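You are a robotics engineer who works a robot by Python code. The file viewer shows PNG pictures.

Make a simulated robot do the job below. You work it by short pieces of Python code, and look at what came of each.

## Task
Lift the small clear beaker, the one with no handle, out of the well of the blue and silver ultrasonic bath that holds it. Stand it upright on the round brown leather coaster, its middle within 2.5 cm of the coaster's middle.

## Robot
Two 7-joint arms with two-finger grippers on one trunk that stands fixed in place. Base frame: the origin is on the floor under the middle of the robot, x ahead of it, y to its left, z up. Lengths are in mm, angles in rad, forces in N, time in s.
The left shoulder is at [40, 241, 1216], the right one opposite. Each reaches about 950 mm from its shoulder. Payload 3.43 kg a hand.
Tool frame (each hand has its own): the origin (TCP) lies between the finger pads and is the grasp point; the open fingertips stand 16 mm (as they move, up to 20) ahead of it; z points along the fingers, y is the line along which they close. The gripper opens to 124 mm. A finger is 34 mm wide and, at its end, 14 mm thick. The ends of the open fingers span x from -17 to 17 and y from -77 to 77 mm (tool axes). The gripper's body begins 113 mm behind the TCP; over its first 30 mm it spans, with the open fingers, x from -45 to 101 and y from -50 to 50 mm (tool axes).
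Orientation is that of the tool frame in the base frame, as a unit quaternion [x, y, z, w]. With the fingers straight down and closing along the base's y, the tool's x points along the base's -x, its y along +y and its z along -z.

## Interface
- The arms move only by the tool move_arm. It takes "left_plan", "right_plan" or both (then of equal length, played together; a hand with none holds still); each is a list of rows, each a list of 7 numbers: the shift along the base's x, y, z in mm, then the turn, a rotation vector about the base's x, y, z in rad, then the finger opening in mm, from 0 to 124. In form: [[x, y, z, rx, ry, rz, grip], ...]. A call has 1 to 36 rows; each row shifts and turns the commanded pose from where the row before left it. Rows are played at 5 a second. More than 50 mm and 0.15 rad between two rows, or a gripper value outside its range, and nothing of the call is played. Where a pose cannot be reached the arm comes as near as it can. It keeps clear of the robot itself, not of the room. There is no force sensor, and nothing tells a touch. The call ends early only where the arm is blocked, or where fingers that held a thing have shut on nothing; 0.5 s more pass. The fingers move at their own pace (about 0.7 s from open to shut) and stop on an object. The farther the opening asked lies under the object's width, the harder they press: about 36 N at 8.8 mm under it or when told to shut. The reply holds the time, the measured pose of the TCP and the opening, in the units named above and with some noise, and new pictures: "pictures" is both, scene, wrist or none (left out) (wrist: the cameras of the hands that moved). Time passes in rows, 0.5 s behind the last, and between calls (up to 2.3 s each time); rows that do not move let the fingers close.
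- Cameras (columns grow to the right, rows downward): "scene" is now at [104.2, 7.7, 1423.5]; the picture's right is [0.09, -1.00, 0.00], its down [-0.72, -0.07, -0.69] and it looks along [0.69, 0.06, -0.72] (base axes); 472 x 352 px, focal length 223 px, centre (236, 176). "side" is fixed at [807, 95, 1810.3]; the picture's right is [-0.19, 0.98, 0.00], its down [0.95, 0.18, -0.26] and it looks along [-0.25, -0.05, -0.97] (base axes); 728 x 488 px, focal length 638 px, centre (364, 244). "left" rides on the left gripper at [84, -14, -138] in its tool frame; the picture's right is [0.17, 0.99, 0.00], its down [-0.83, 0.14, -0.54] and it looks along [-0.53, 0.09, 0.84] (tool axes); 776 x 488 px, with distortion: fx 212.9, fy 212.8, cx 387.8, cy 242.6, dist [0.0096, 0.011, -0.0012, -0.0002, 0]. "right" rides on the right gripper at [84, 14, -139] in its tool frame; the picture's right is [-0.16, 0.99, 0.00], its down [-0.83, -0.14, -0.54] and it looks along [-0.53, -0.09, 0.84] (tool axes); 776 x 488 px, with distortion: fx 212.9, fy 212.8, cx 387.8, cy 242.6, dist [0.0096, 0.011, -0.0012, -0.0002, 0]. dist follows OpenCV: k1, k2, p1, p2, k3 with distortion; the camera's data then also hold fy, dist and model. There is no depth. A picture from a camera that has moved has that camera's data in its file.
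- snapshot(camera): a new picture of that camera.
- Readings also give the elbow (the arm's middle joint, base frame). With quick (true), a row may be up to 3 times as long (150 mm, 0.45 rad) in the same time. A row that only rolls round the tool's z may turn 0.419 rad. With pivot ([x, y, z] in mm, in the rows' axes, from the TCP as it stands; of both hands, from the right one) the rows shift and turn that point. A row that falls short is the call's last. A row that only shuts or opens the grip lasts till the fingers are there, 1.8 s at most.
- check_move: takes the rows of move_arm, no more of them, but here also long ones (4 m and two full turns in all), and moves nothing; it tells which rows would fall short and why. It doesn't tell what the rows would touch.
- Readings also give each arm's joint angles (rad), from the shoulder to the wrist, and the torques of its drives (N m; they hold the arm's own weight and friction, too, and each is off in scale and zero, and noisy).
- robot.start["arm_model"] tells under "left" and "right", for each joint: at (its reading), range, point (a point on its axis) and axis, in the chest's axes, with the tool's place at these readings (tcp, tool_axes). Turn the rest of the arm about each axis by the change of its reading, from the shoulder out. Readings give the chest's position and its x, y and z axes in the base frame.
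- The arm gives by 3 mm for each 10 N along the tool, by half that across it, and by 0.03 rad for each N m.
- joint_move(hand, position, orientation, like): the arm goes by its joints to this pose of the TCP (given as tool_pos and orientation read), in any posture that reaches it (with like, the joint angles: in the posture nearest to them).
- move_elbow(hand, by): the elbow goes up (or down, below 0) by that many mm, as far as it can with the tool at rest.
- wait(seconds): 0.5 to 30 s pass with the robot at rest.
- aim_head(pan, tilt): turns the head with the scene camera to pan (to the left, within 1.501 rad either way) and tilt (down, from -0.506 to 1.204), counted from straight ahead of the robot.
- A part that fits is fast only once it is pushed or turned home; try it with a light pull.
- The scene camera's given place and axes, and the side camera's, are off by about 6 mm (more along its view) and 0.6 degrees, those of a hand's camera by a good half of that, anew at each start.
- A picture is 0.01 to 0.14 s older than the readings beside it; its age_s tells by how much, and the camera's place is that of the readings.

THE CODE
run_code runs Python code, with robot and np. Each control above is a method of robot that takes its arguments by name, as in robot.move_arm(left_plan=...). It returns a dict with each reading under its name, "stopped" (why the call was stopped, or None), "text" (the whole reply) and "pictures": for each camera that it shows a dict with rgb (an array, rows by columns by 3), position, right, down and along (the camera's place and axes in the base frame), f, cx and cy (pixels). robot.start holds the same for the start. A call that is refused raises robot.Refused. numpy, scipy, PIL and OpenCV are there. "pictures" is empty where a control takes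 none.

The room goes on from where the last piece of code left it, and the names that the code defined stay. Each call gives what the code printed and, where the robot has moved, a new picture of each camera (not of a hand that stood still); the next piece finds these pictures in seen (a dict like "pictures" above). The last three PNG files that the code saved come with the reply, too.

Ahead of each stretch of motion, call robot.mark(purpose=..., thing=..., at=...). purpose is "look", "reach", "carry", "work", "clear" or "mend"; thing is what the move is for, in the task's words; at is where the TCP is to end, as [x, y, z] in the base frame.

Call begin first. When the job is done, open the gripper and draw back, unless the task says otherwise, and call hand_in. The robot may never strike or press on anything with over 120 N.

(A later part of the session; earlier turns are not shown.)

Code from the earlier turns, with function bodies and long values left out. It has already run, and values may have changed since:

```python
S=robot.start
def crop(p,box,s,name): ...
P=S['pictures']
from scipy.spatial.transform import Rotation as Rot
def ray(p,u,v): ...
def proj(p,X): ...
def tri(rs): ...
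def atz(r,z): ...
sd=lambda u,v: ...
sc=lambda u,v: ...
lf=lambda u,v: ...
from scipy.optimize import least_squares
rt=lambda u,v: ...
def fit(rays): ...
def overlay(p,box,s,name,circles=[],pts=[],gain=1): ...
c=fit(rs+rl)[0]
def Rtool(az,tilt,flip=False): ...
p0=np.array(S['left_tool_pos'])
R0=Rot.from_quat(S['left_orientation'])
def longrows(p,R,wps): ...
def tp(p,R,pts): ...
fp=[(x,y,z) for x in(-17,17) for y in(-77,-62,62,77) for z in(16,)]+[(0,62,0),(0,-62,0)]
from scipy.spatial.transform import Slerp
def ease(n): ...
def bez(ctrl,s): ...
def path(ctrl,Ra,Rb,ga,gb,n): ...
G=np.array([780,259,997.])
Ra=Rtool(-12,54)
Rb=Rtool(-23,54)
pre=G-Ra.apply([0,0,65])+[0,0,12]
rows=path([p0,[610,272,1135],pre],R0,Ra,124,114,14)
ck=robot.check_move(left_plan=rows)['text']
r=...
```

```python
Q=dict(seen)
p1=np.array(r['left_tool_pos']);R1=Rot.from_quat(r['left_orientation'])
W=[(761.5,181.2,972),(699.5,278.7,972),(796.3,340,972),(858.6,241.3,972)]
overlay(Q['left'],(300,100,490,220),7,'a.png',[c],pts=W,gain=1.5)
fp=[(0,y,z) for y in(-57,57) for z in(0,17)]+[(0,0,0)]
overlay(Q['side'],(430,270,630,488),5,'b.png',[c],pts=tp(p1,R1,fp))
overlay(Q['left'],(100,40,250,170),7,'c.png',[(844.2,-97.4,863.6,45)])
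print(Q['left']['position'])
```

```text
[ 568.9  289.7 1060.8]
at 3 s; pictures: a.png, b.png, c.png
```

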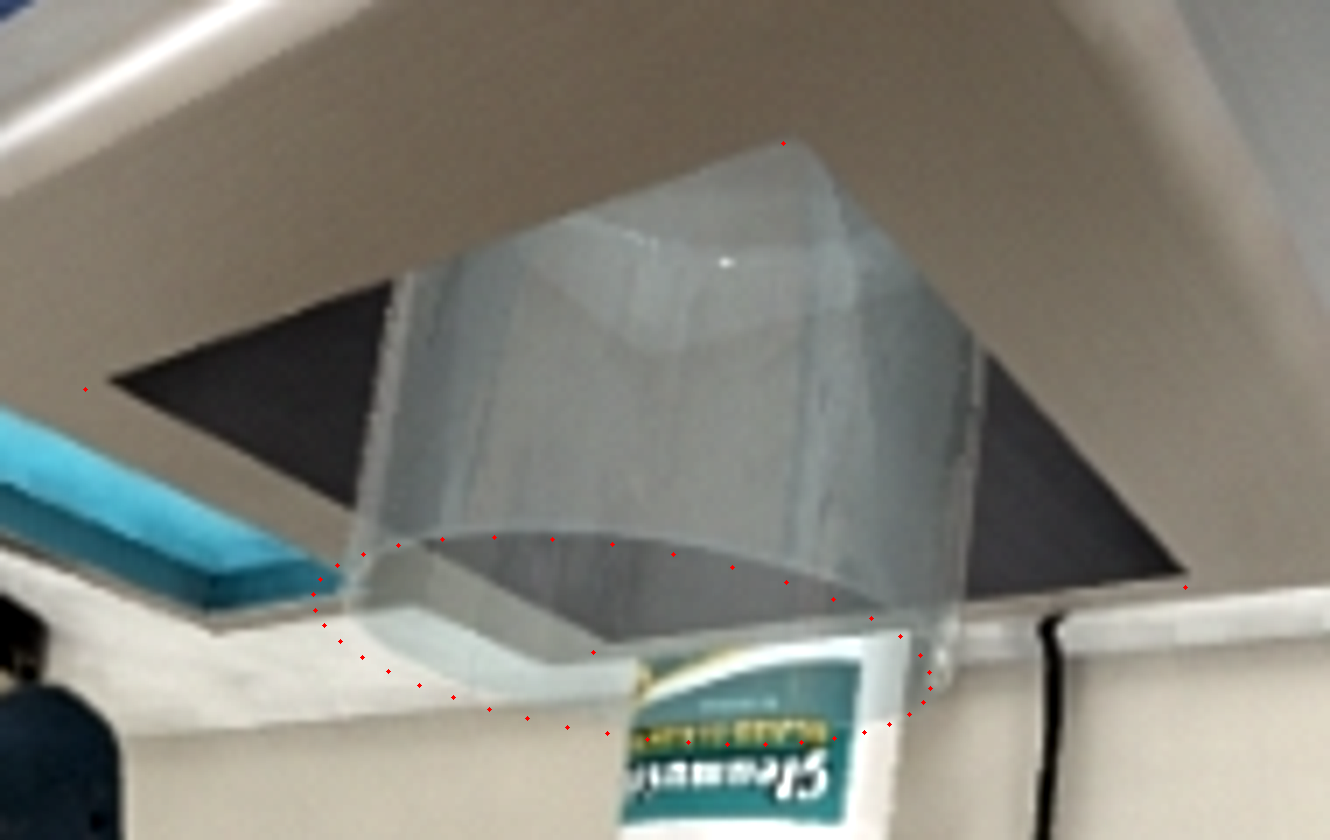

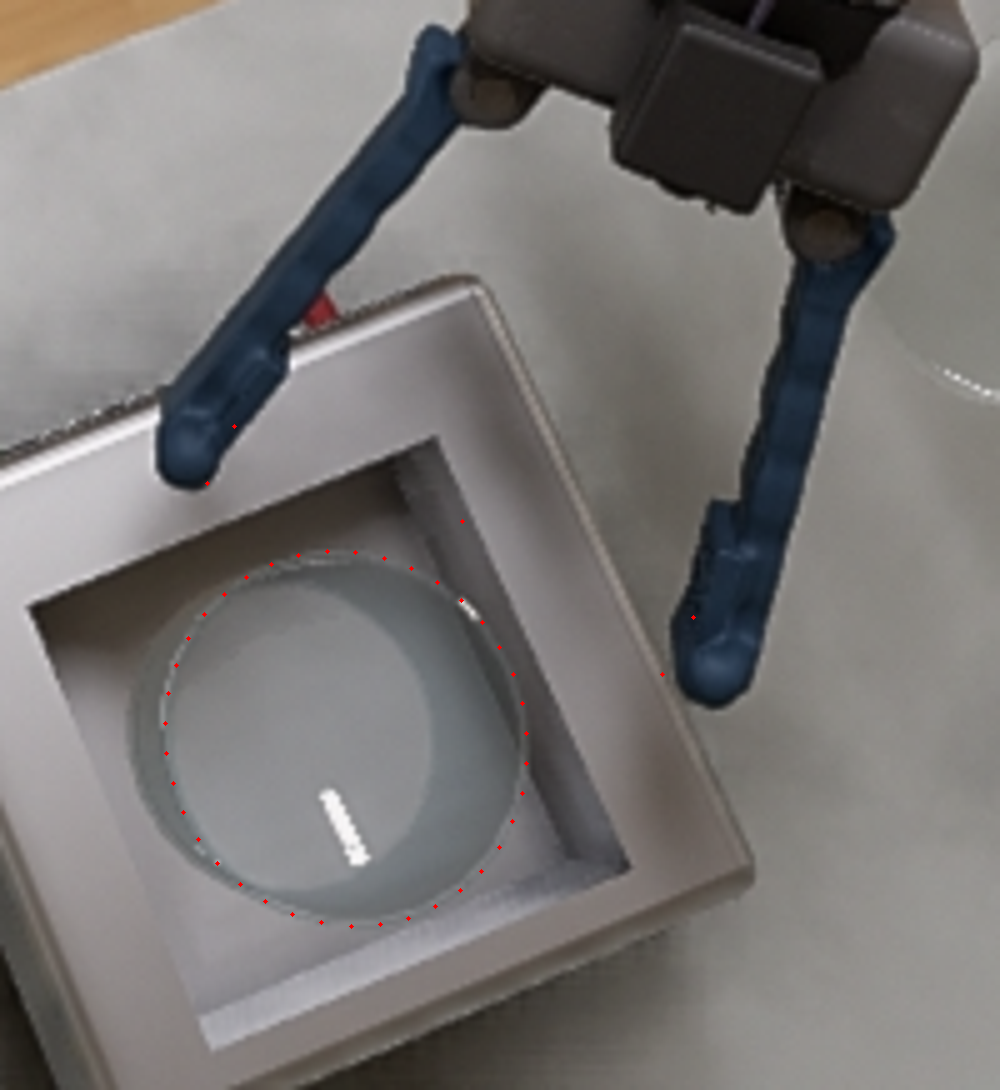

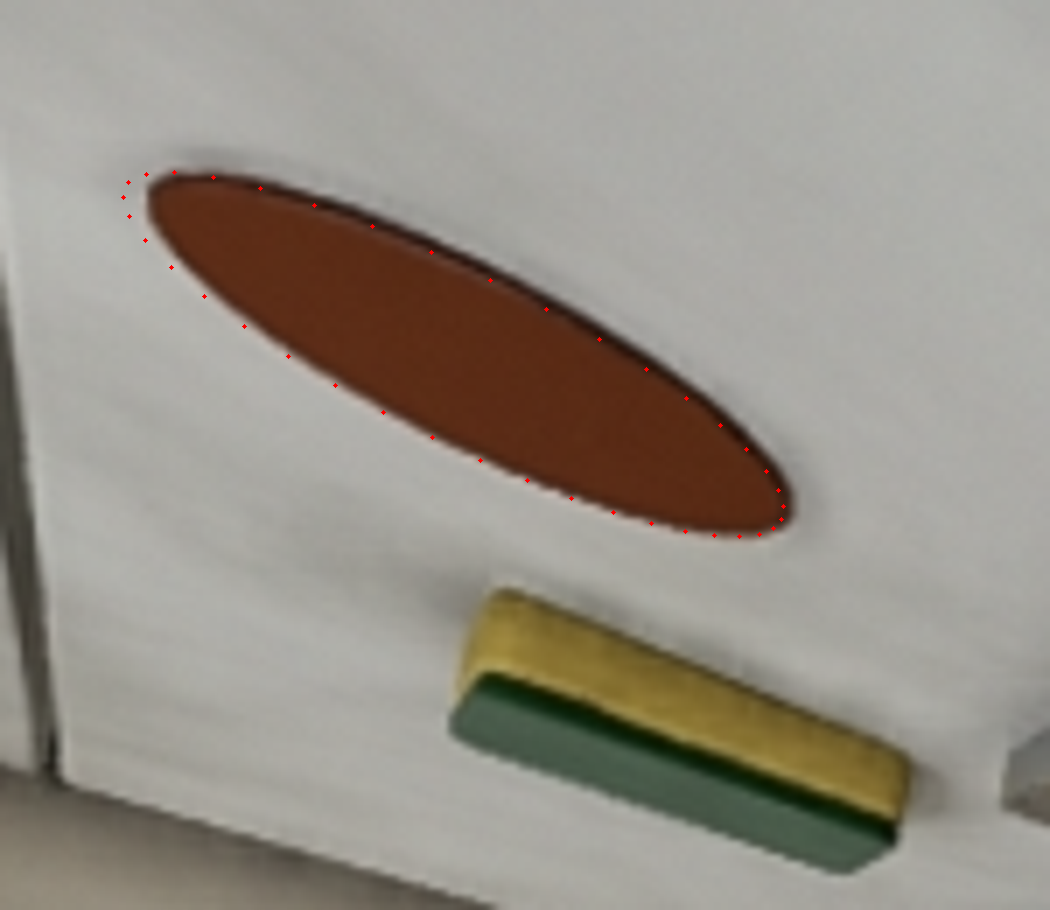

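```python
def px(o,s,u,v): return (o[0]+u/s-.5,o[1]+v/s-.5)
SD=lambda u,v:('side',px((390,310),5,u,v)); SC=lambda u,v:('scene',px((140,90),6,u,v))
L0=lambda u,v:('l0',px((280,240),7,u,v)); L1=lambda u,v:('l1',px((300,100),7,u,v))
cams={'side':(P['side'],0),'scene':(P['scene'],1),'l0':(P['left'],2),'l1':(Q['left'],2),'r':(P['right'],3)}
pts={'A':[SD(230,405),SC(383,237),L0(252,512),L1(107,380)],
'B':[SD(638,237),L0(585,440),L1(795,137),('r',px((500,260),6,607,388))],
'C':[SD(830,668),SC(135,188),L0(697,655),L1(1188,572)],
'D':[SD(408,848),SC(318,138),L0(395,712),L1(612,643)],
'coaster':[('side',px((170,360),8,448,437)),SC(825,323),('l0',(218.5,281.5)),('r',(405,327.5)),('l1',px((100,40),7,491,370))],
'purple':[('side',(669,222)),('scene',(78,215)),('l0',(498,202))],
'Dfloor':[L1(660,352),SD(395,815)],}
rim=[SD(*q) for q in [(362,520),(400,415),(530,350),(668,405),(727,540),(690,660),(560,724)]]+[L0(*q) for q in [(337,640),(480,565),(609,660)]]+[L1(*q) for q in [(342,590),(420,535),(540,526),(700,548),(850,590),(950,670),(850,725),(500,697)]]
def adj(p,e):
    q=dict(p);M=np.stack([p['right'],p['down'],p['along']],1);q['position']=p['position']+M@e[:3]
    M2=M@Rot.from_rotvec(e[3:]).as_matrix();q['right'],q['down'],q['along']=M2.T;return q
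sig=np.array([[4,4,7,.007,.007,.007]]*2+[[2.2,2.2,3.5,.004,.004,.004]]*2)
names=list(pts)
X0=np.array([tri([ray(cams[k][0],*uv) for k,uv in pts[n]])[0] for n in names])
tips=[(px((430,270),5,190,455),-1,p1,R1,0),(px((430,270),5,713,673),1,p1,R1,0),(px((480,0),6,150,585),-1,p0,R0,5.3),(px((480,0),6,885,642),1,p0,R0,5.3),
(px((180,0),7,163,365),-1,S['right_tool_pos'],Rot.from_quat(S['right_orientation']),5.3),(px((180,0),7,941,428),1,S['right_tool_pos'],Rot.from_quat(S['right_orientation']),5.3)]
def res(x):
    E=x[:24].reshape(4,6);cc=x[24:28];tq=x[28:31];X=x[31:].reshape(-1,3)
    C={k:adj(p,E[i]*sig[i]) for k,(p,i) in cams.items()}
    o=list(E.ravel())+list((tq-[-10,65,10])/1.5)
    for n,Xi in zip(names,X):
        for k,uv in pts[n]: o+=list((proj(C[k],Xi)[0]-uv)/.6)
    t=np.linspace(0,2*np.pi,721);circ=np.stack([cc[0]+cc[3]*np.cos(t),cc[1]+cc[3]*np.sin(t),cc[2]+0*t],1)
    pr={k:proj(C[k],circ) for k in('side','l0','l1')}
    for k,uv in rim:
        i=np.argmin(np.linalg.norm(pr[k][:-1]-uv,axis=1));d=pr[k][i+1]-pr[k][i];d/=np.linalg.norm(d);e=uv-pr[k][i];o.append((d[0]*e[1]-d[1]*e[0])/.6)
    for uv,sg,p,R,dw in tips: o+=list((proj(C['side'],tp(p,R,[(tq[0],sg*(tq[1]+dw),tq[2])]))[0]-uv)/1.2)
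    return np.array(o)
s=least_squares(res,np.r_[np.zeros(24),c,[-10,65,10],X0.ravel()])
print(s.cost,len(s.fun)-len(s.x));print(s.x[:24].reshape(4,6).round(1));print('rim',s.x[24:28].round(1),s.x[28:31].round(1))
for n,X in zip(names,s.x[31:].reshape(-1,3)):print(n,X.round(1))
E=s.x[:24].reshape(4,6)*sig;c=s.x[24:28].copy();XX=dict(zip(names,s.x[31:].reshape(-1,3)))
sdv=np.sqrt(np.diag(np.linalg.inv(s.jac.T@s.jac)));print(sdv[24:].round(1))
```

```text
17.167928266001567 57
[[ 0.1  0.6  0.  -0.2  0.1  0.6]
 [ 0.2 -0.4  0.4 -0.1  0.9  0.2]
 [-1.2 -0.3  0.4 -0.6  1.3 -0.2]
 [-0.4 -0.6 -0.1  0.3 -0.5 -0.5]]
rim [783.8 259.4 994.2  44.5] [-10.6  64.7  10.2]
A [766.2 180.5 968.8]
B [704.3 277.5 968.8]
C [802.  339.4 967.8]
D [864.1 241.4 968.6]
coaster [ 847.8 -100.1  860.3]
purple [443.1 506.5 862.8]
Dfloor [860.  245.7 909.4]
[1.2 0.9 1.7 0.3 1.1 0.6 1.1 1.3 1.  1.9 1.3 0.9 1.9 1.5 1.1 2.  1.5 1.1
 2.  1.5 1.4 2.3 1.8 2.3 3.9 1.6 1.1 2.2]
at 3 s; pictures: none, as the robot has not moved
```

```python
G=np.array([783.8,259.4,992.5])
cmd=pre.copy()
rows=path([cmd,G+[0,0.6,0]],Ra,Ra,114,107,7)
robot.mark(purpose="reach",thing="small clear beaker",at=G.tolist())
r=robot.move_arm(left_plan=rows,pictures='both');print(r['text']);cmd=G+[0,.6,0]
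q=r['pictures'];print(q.keys())
crop(q['left'],(250,130,530,320),5,'a.png')
crop(robot.snapshot(camera='side')['pictures']['side'],(420,320,620,488),5,'b.png')
```

```text
time_s: 5.2
left_tool_pos: [784.4, 259.2, 992.7]
left_orientation: [0.092, 0.886, -0.047, 0.451]
left_width: 108.0
left_joint angles: [1.358, 0.801, -1.459, 1.475, -2.513, 0.831, -2.613]
left_joint torques: [22.81, 1.7, 10.92, 1.46, -0.53, -0.7, 0.12]
left_elbow: [311.4, 480.3, 1161.7]
right_tool_pos: [400.3, -115.5, 1106.4]
right_orientation: [-0.049, 0.999, 0.002, 0.0]
right_width: 123.9
right_joint angles: [1.742, 0.642, -1.354, 2.096, -2.073, 2.215, -2.527]
right_joint torques: [17.32, -0.25, 8.55, -2.26, -0.04, -0.02, -0.14]
right_elbow: [346.3, -436.1, 1277.5]
left joints allow a turn about the tool's z of: [1.571, -6.109]
chest position: [-0.1, -0.2, 1215.0]
chest axes: [[1.0, 0.0, 0.0], [0.0, 1.0, 0.0], [0.0, 0.0, 1.0]]
head pan, tilt: [0.091, 0.803]
dict_keys(['scene', 'left'])
at 5 s; pictures: scene, left, side, a.png, b.png
```

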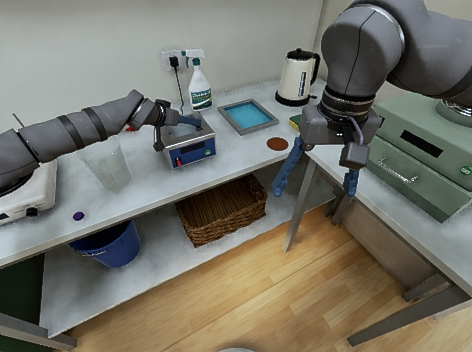

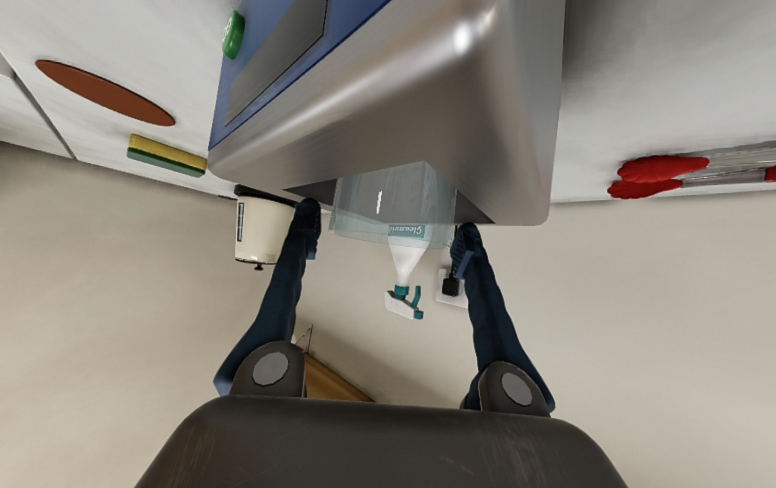

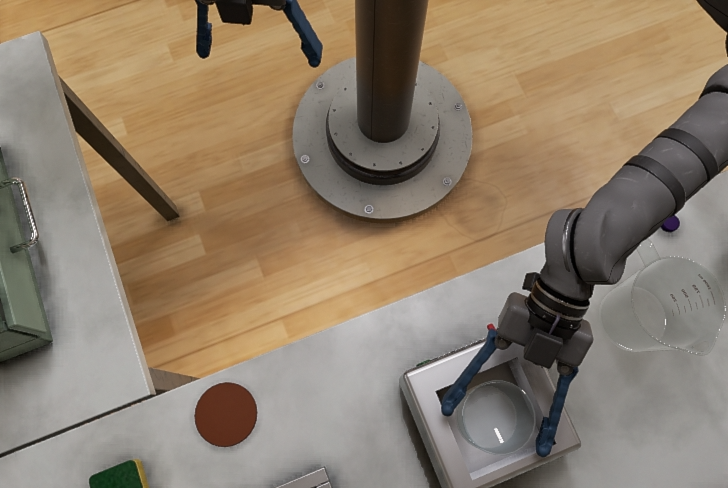

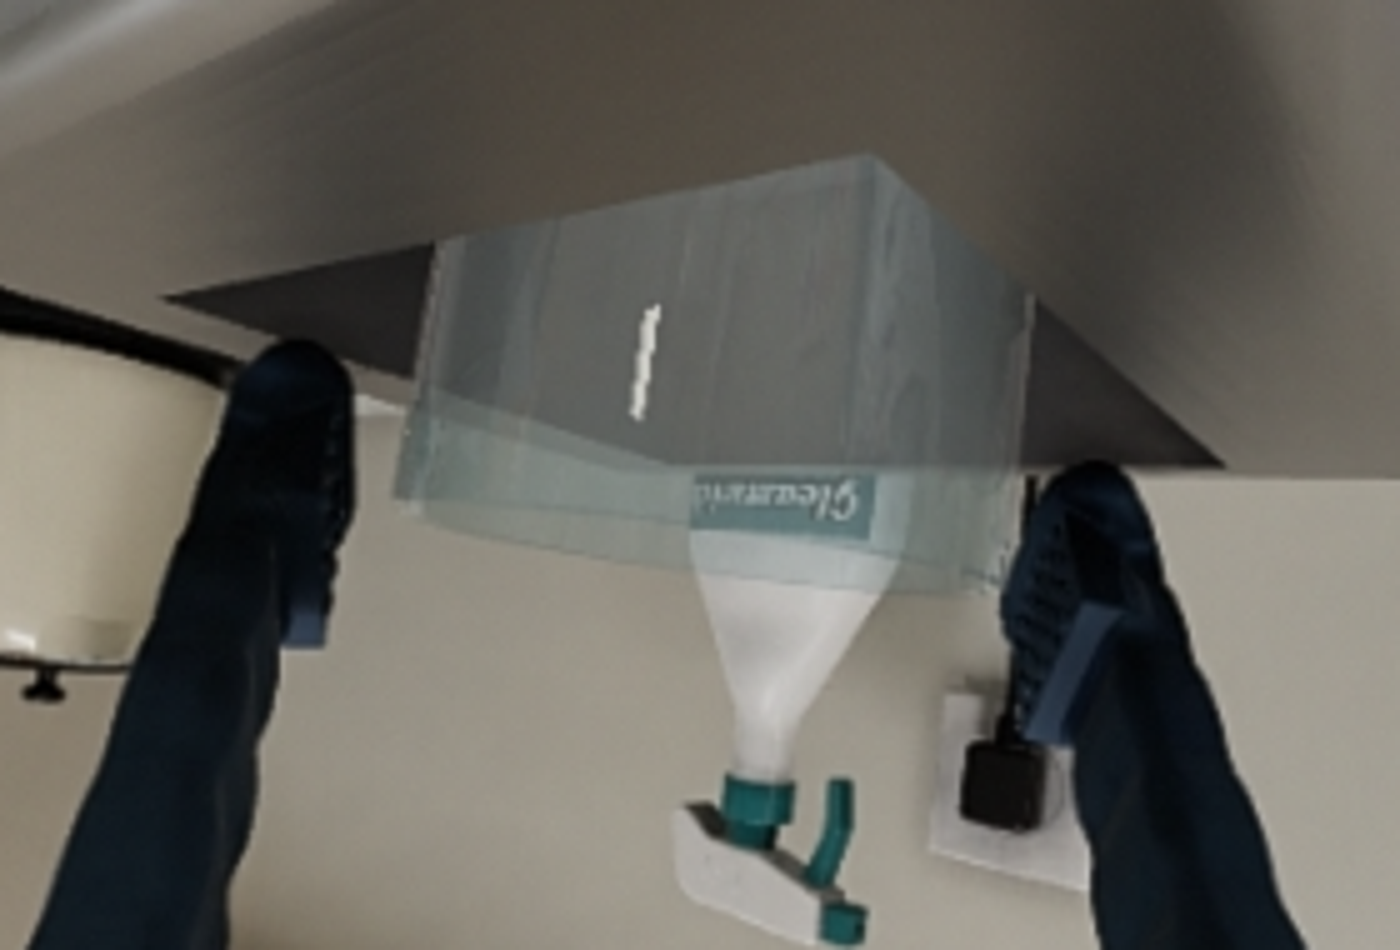

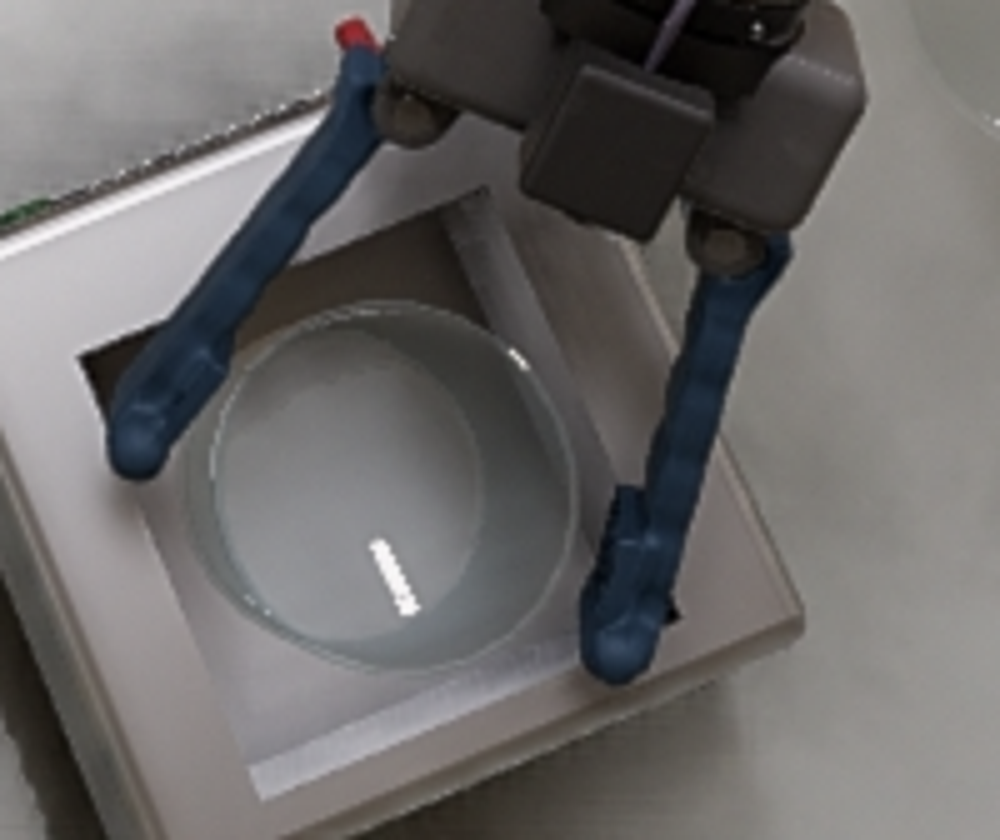

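```python
Qg=r['pictures']['left']
r=robot.move_arm(left_plan=[[0,0,0,0,0,0,80]],pictures='wrist');print(r['left_tool_pos'],r['left_width'],r['stopped'])
crop(r['pictures']['left'],(250,130,530,320),5,'a.png')
crop(robot.snapshot(camera='side')['pictures']['side'],(420,320,620,488),5,'b.png')
```

```text
[784.3, 259.2, 992.2] 90.2 None
at 6 s; pictures: scene, left, side, a.png, b.png
```

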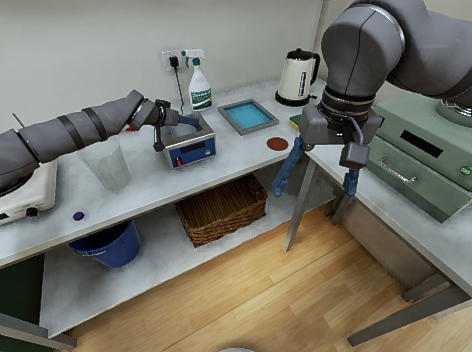

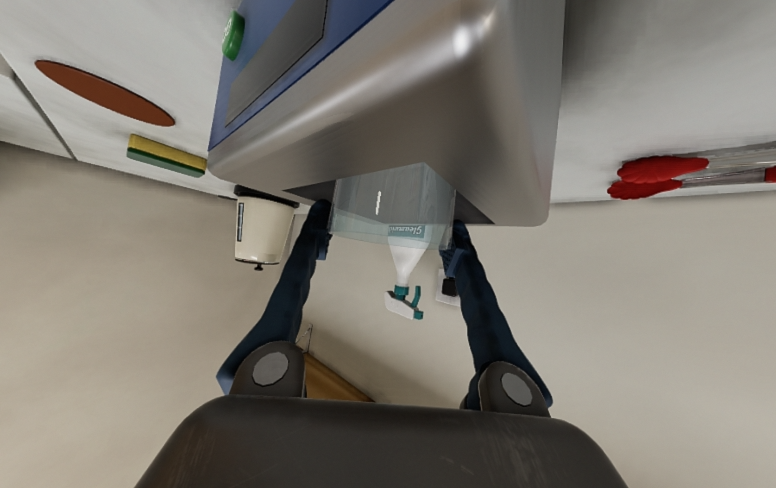

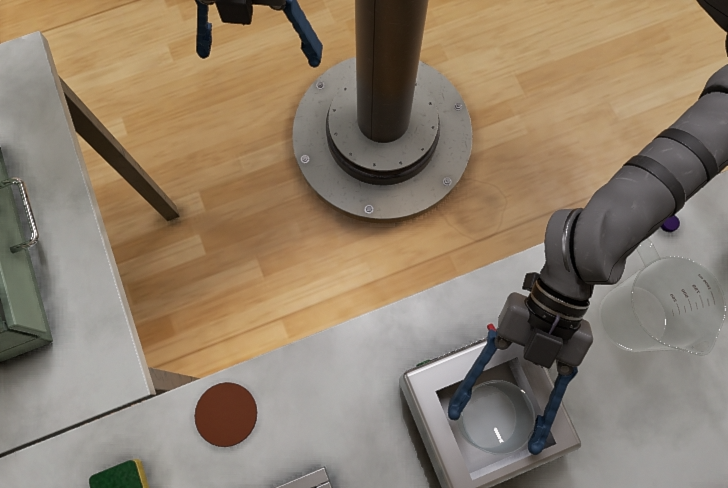

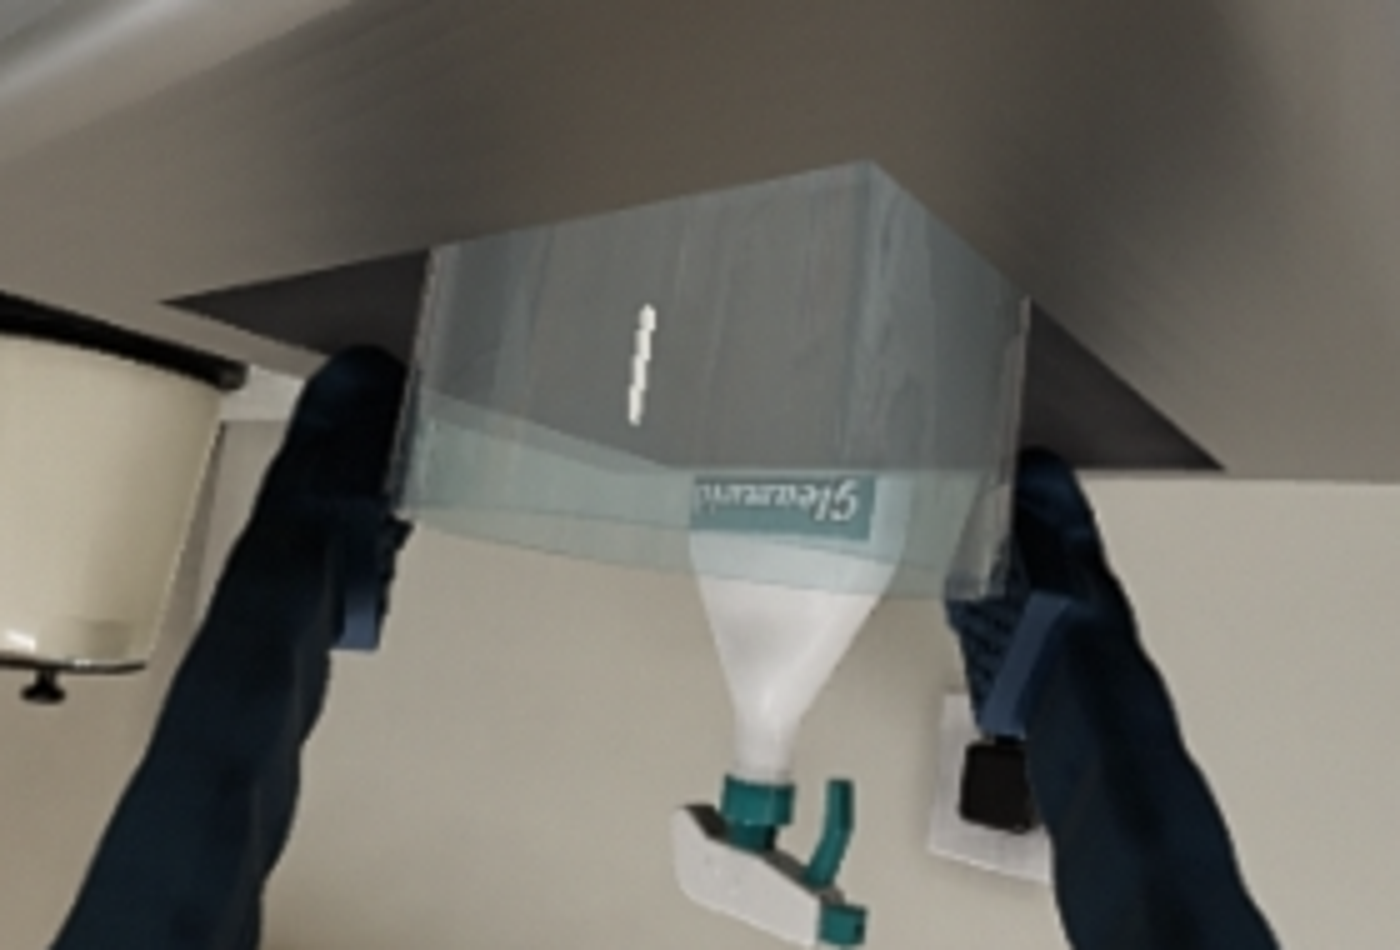

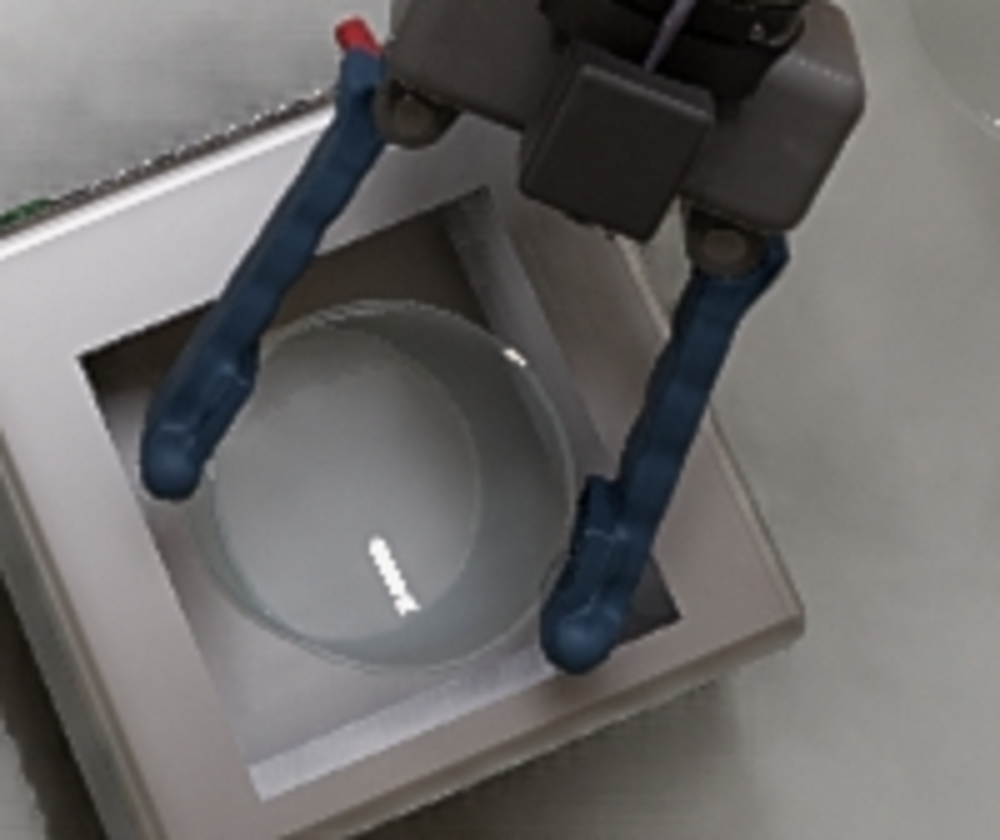

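```python
T=np.array([847.8,-100.1,945.])
robot.mark(purpose="carry",thing="small clear beaker",at=T.tolist())
up=cmd+[0,0,95]
r=robot.move_arm(left_plan=path([cmd,up],Ra,Ra,80,80,8),pictures='wrist');cmd=up
print(r['text'])
Qu=r['pictures']['left'];pu=np.array(r['left_tool_pos'])
cs=[(pu[0]-.5,pu[1],pu[2]+2,44.5),(pu[0]-.5,pu[1],pu[2]-84,42)]
overlay(adj(Qu,E[2]),(270,60,530,290),5,'a.png',cs)
Su=robot.snapshot(camera='side')['pictures']['side']
overlay(adj(Su,E[0]),(420,320,620,488),5,'b.png',cs)
```

```text
time_s: 8.3
left_tool_pos: [784.5, 259.9, 1086.6]
left_orientation: [0.093, 0.886, -0.047, 0.451]
left_width: 90.2
left_joint angles: [1.525, 0.812, -1.457, 1.497, -2.388, 0.972, -2.74]
left_joint torques: [24.93, 0.54, 11.1, 0.9, -0.44, -0.79, -0.04]
left_elbow: [312.9, 484.5, 1202.9]
right_tool_pos: [400.2, -115.5, 1106.4]
right_orientation: [-0.049, 0.999, 0.002, 0.0]
right_width: 123.9
right_joint angles: [1.742, 0.642, -1.354, 2.096, -2.073, 2.215, -2.527]
right_joint torques: [17.73, -1.05, 7.66, -2.21, -0.11, 0.04, -0.09]
right_elbow: [346.3, -436.1, 1277.5]
left joints allow a turn about the tool's z of: [0.873, -6.283]
chest position: [-0.1, -0.2, 1215.0]
chest axes: [[1.0, 0.0, 0.0], [0.0, 1.0, 0.0], [0.0, 0.0, 1.0]]
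head pan, tilt: [0.091, 0.803]
at 8 s; pictures: scene, left, side, a.png, b.png
```

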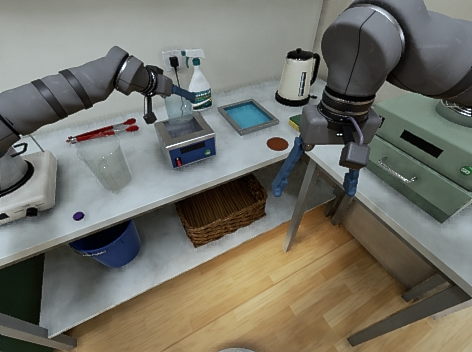

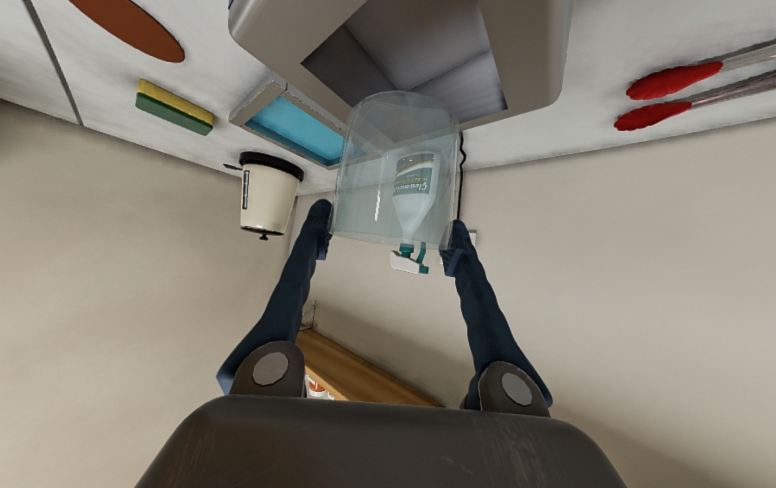

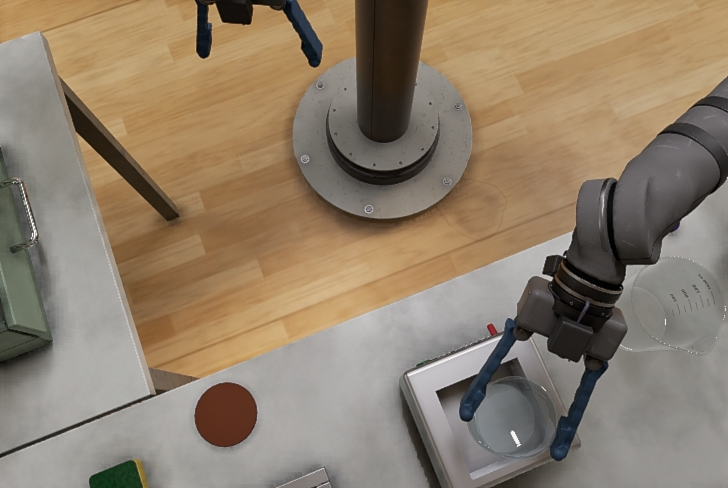

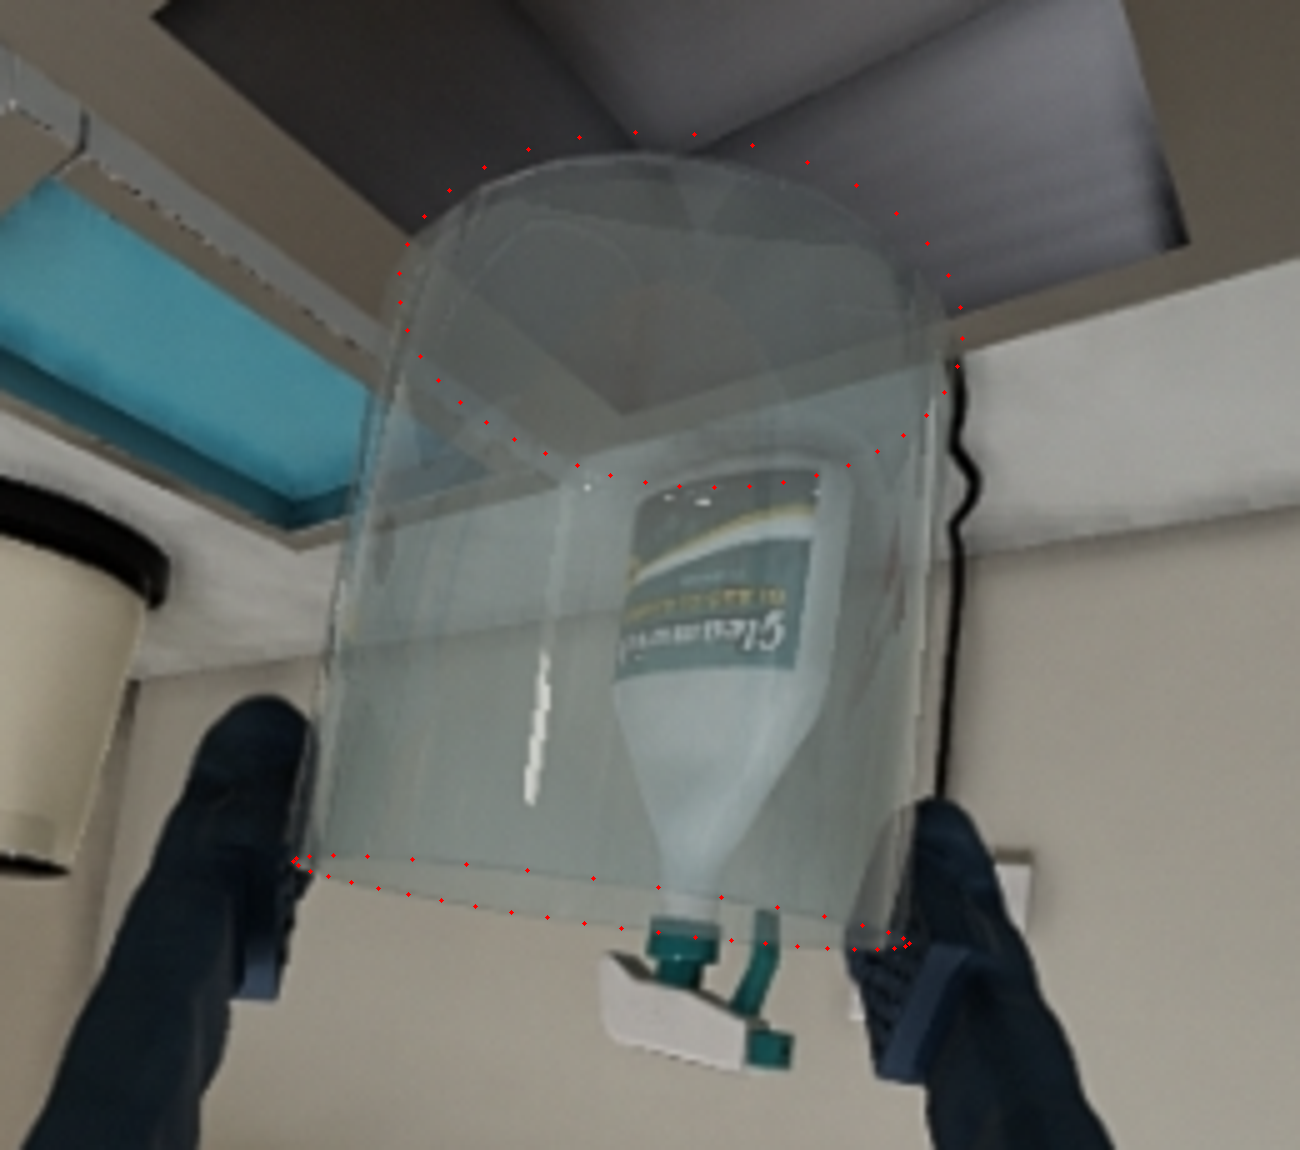

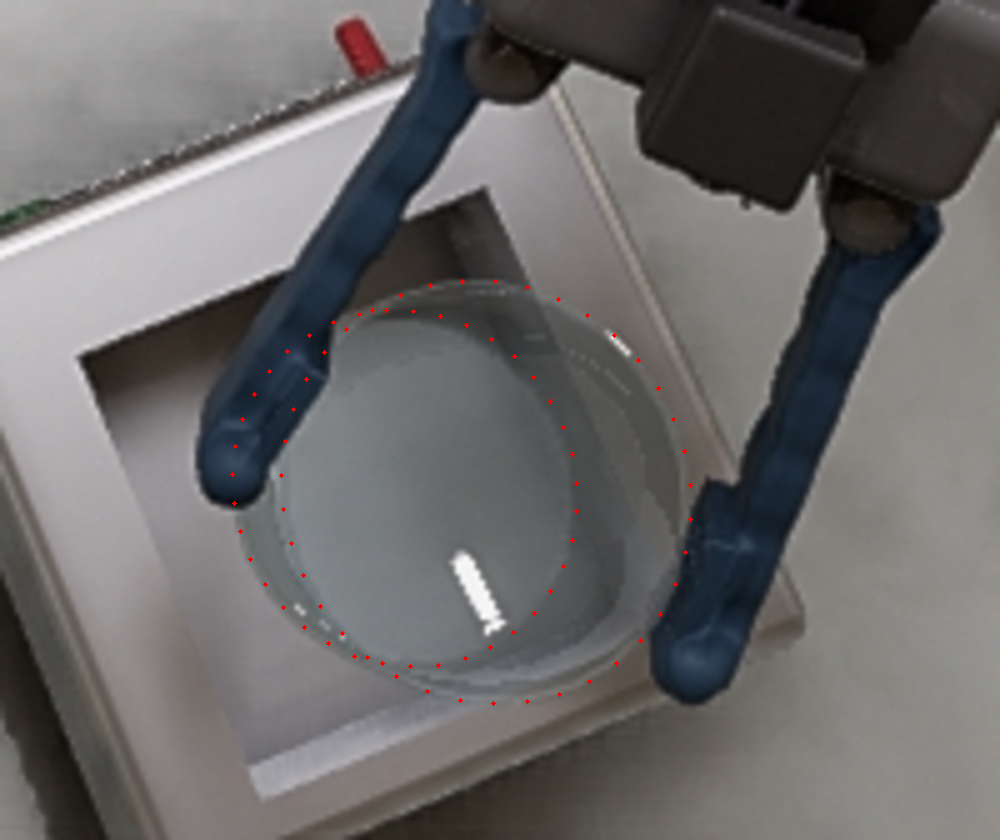

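```python
above=np.array([847.5,-99.7,962.])
ctrl=[cmd,[805,110,1098],[846,-100,1085],above]
for s_ in np.linspace(0,1,11):print(bez(ctrl,s_).round())
rows=path(ctrl,Ra,Rb,80,80,20)
ck=robot.check_move(left_plan=rows+[[0,0,-22,0,0,0,80]])['text'];print(ck)
if 'every row' in ck:
    r=robot.move_arm(left_plan=rows,pictures='wrist');cmd=above;print(r['text'])
    Qa=r['pictures']['left'];pu=np.array(r['left_tool_pos'])
    cs=[(pu[0]-.5,pu[1],pu[2]+2,44.5),(pu[0]-.5,pu[1],pu[2]-82,41.5),(*XX['coaster'],45)]
    overlay(adj(Qa,E[2]),(270,40,530,270),5,'a.png',cs)
    Su=robot.snapshot(camera='side')['pictures']['side']
    overlay(adj(Su,E[0]),(140,330,310,488),6,'b.png',cs)
```

```text
[ 784.  260. 1088.]
[ 791.  213. 1090.]
[ 798.  165. 1090.]
[ 807.  116. 1088.]
[ 815.   68. 1083.]
[ 823.   24. 1075.]
[ 831.  -16. 1062.]
[ 837.  -50. 1045.]
[ 842.  -77. 1023.]
[846. -94. 996.]
[ 848. -100.  962.]
every row is in reach
time_s: 12.8
left_tool_pos: [849.5, -101.2, 962.9]
left_orientation: [0.179, 0.874, -0.089, 0.443]
left_width: 90.2
left_joint angles: [1.401, -0.122, -1.578, 0.572, -2.306, 0.658, -2.735]
left_joint torques: [28.68, -1.64, 6.21, 0.99, -0.29, -0.98, -0.02]
left_elbow: [394.6, 163.7, 1154.0]
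right_tool_pos: [400.2, -115.4, 1106.4]
right_orientation: [-0.049, 0.999, 0.002, 0.0]
right_width: 123.9
right_joint angles: [1.742, 0.642, -1.354, 2.096, -2.073, 2.215, -2.527]
right_joint torques: [17.43, -0.53, 7.9, -2.05, -0.15, 0.03, -0.05]
right_elbow: [346.3, -436.1, 1277.5]
left joints allow a turn about the tool's z of: [0.349, -5.934]
chest position: [-0.1, -0.2, 1215.0]
chest axes: [[1.0, 0.0, 0.0], [0.0, 1.0, 0.0], [0.0, 0.0, 1.0]]
head pan, tilt: [0.091, 0.803]
at 13 s; pictures: scene, left, side, a.png, b.png
```

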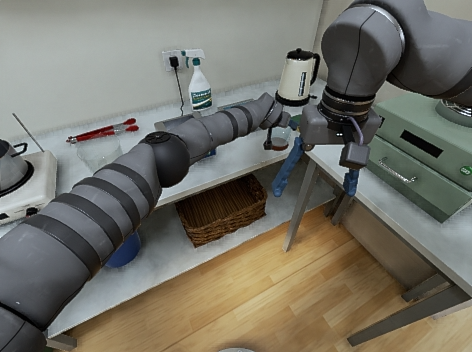

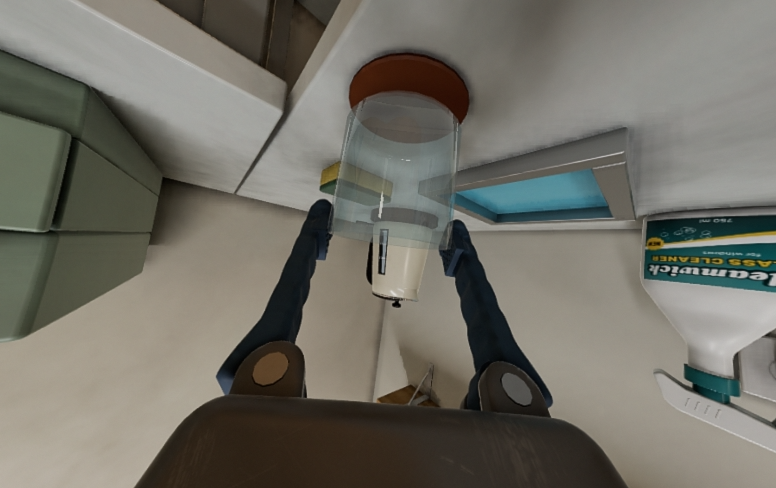

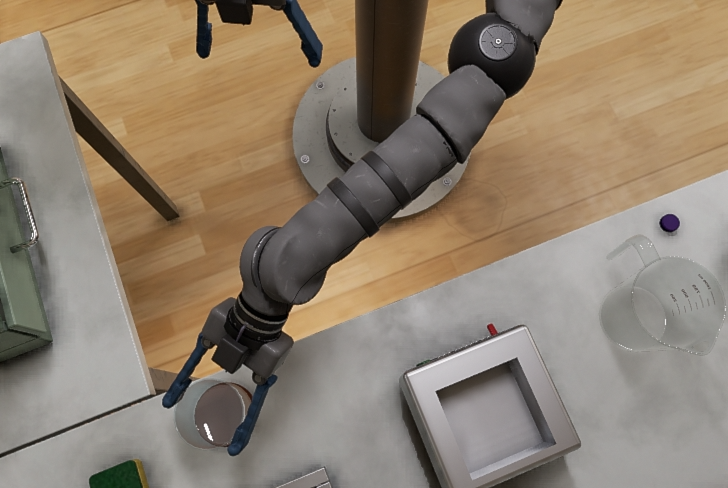

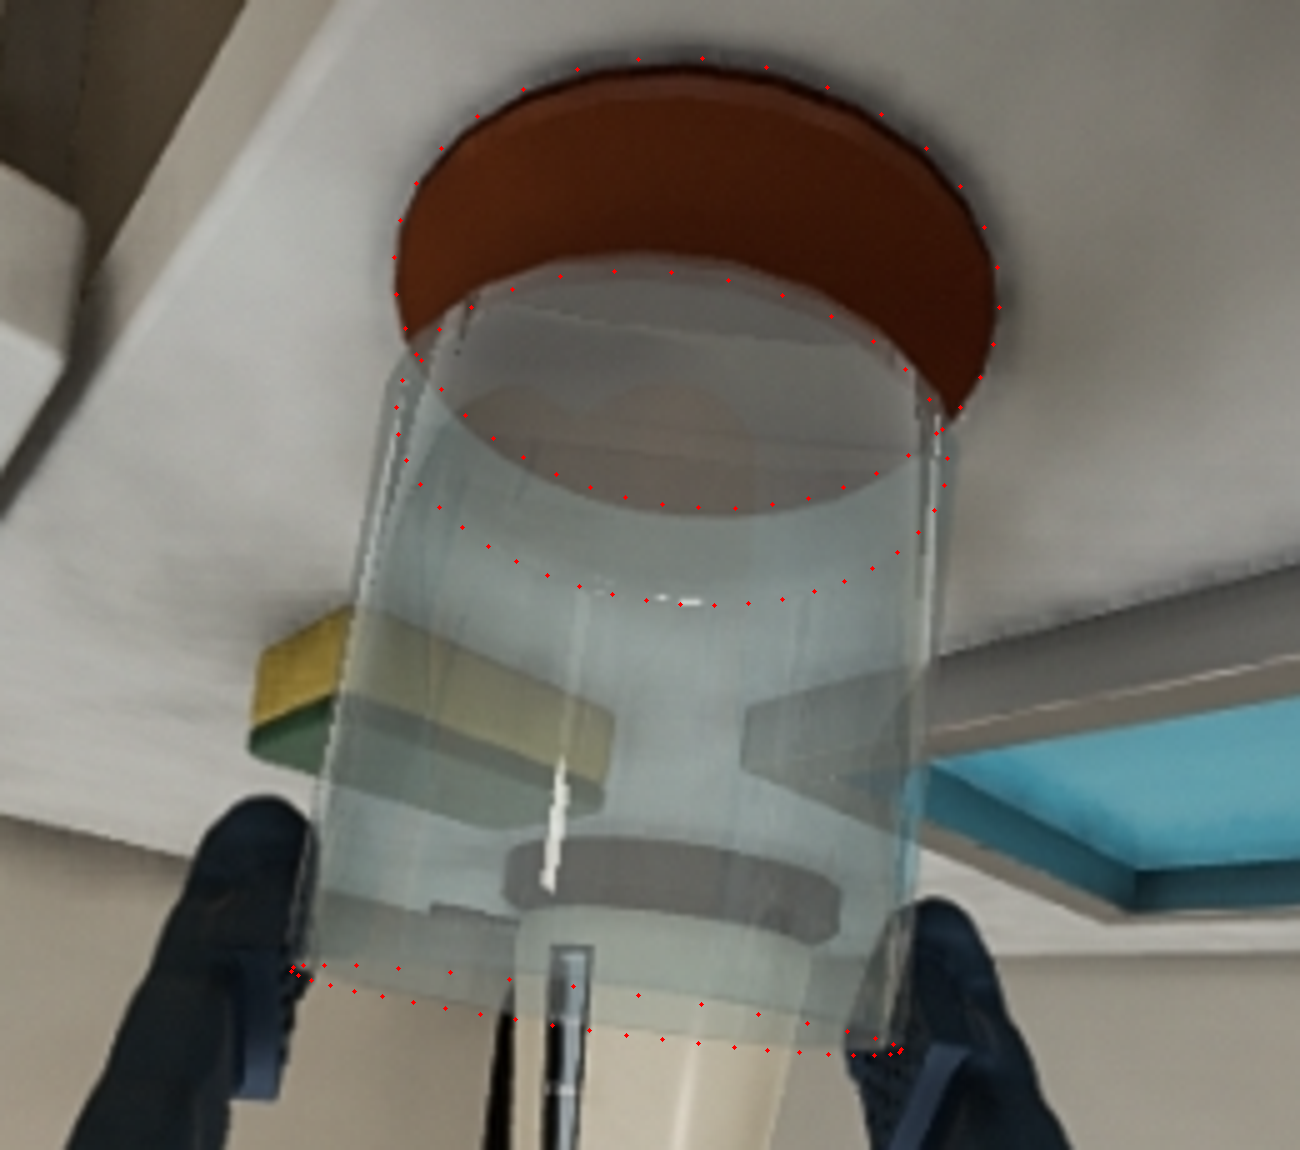

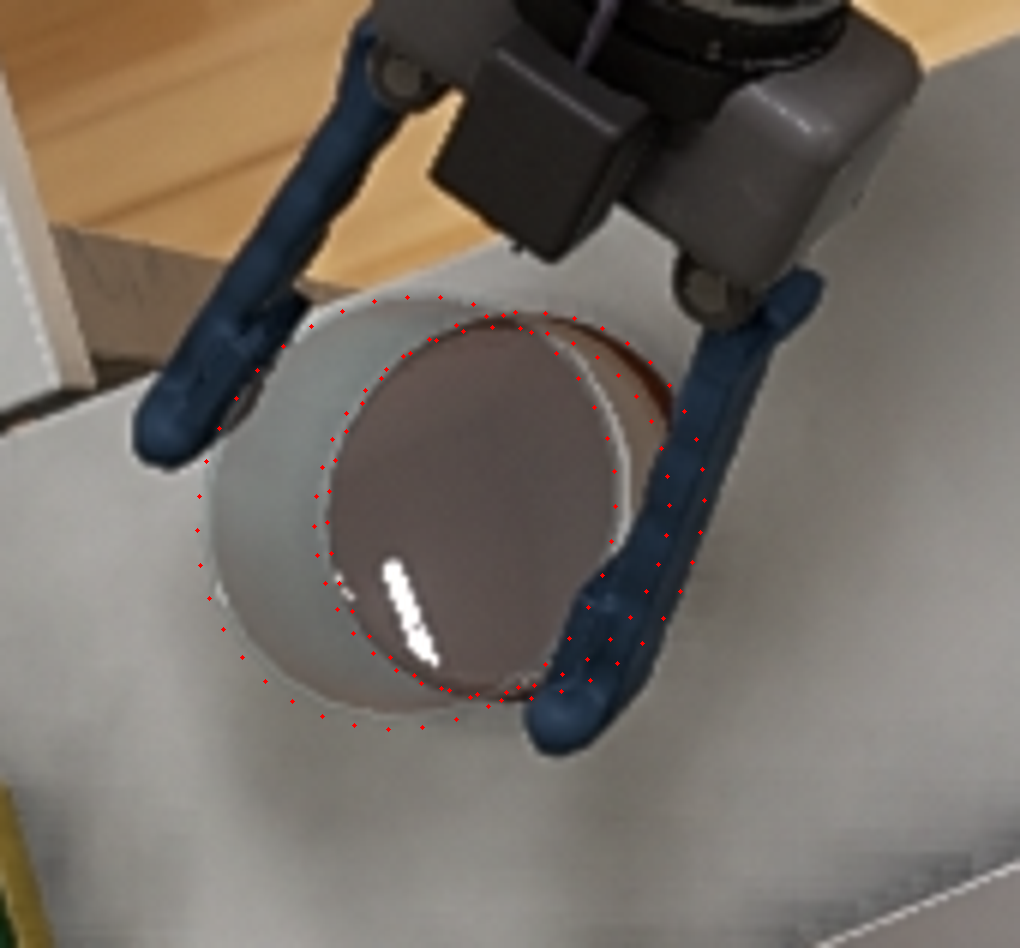

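```python
dn=cmd+[-.5,.5,-19]
r=robot.move_arm(left_plan=path([cmd,dn],Rb,Rb,80,80,5),pictures='wrist');cmd=dn;print(r['text'])
Qd=r['pictures']['left']
crop(Qd,(270,40,530,270),5,'a.png')
```

```text
time_s: 14.0
left_tool_pos: [848.5, -99.1, 945.9]
left_orientation: [0.178, 0.873, -0.09, 0.446]
left_width: 90.2
left_joint angles: [1.375, -0.134, -1.58, 0.541, -2.306, 0.621, -2.73]
left_joint torques: [23.64, -1.58, 3.55, 1.37, -0.03, 0.01, -0.15]
left_elbow: [392.3, 158.8, 1146.6]
right_tool_pos: [400.0, -115.4, 1106.5]
right_orientation: [-0.049, 0.999, 0.002, 0.0]
right_width: 123.9
right_joint angles: [1.742, 0.642, -1.354, 2.096, -2.073, 2.215, -2.527]
right_joint torques: [17.3, -0.71, 7.92, -1.82, -0.11, 0.01, -0.07]
right_elbow: [346.3, -436.1, 1277.5]
left joints allow a turn about the tool's z of: [0.349, -5.934]
chest position: [-0.3, -0.1, 1215.0]
chest axes: [[1.0, 0.0, 0.0002], [0.0, 1.0, -0.0001], [-0.0002, 0.0001, 1.0]]
head pan, tilt: [0.091, 0.803]
at 14 s; pictures: scene, left, side, a.png
```

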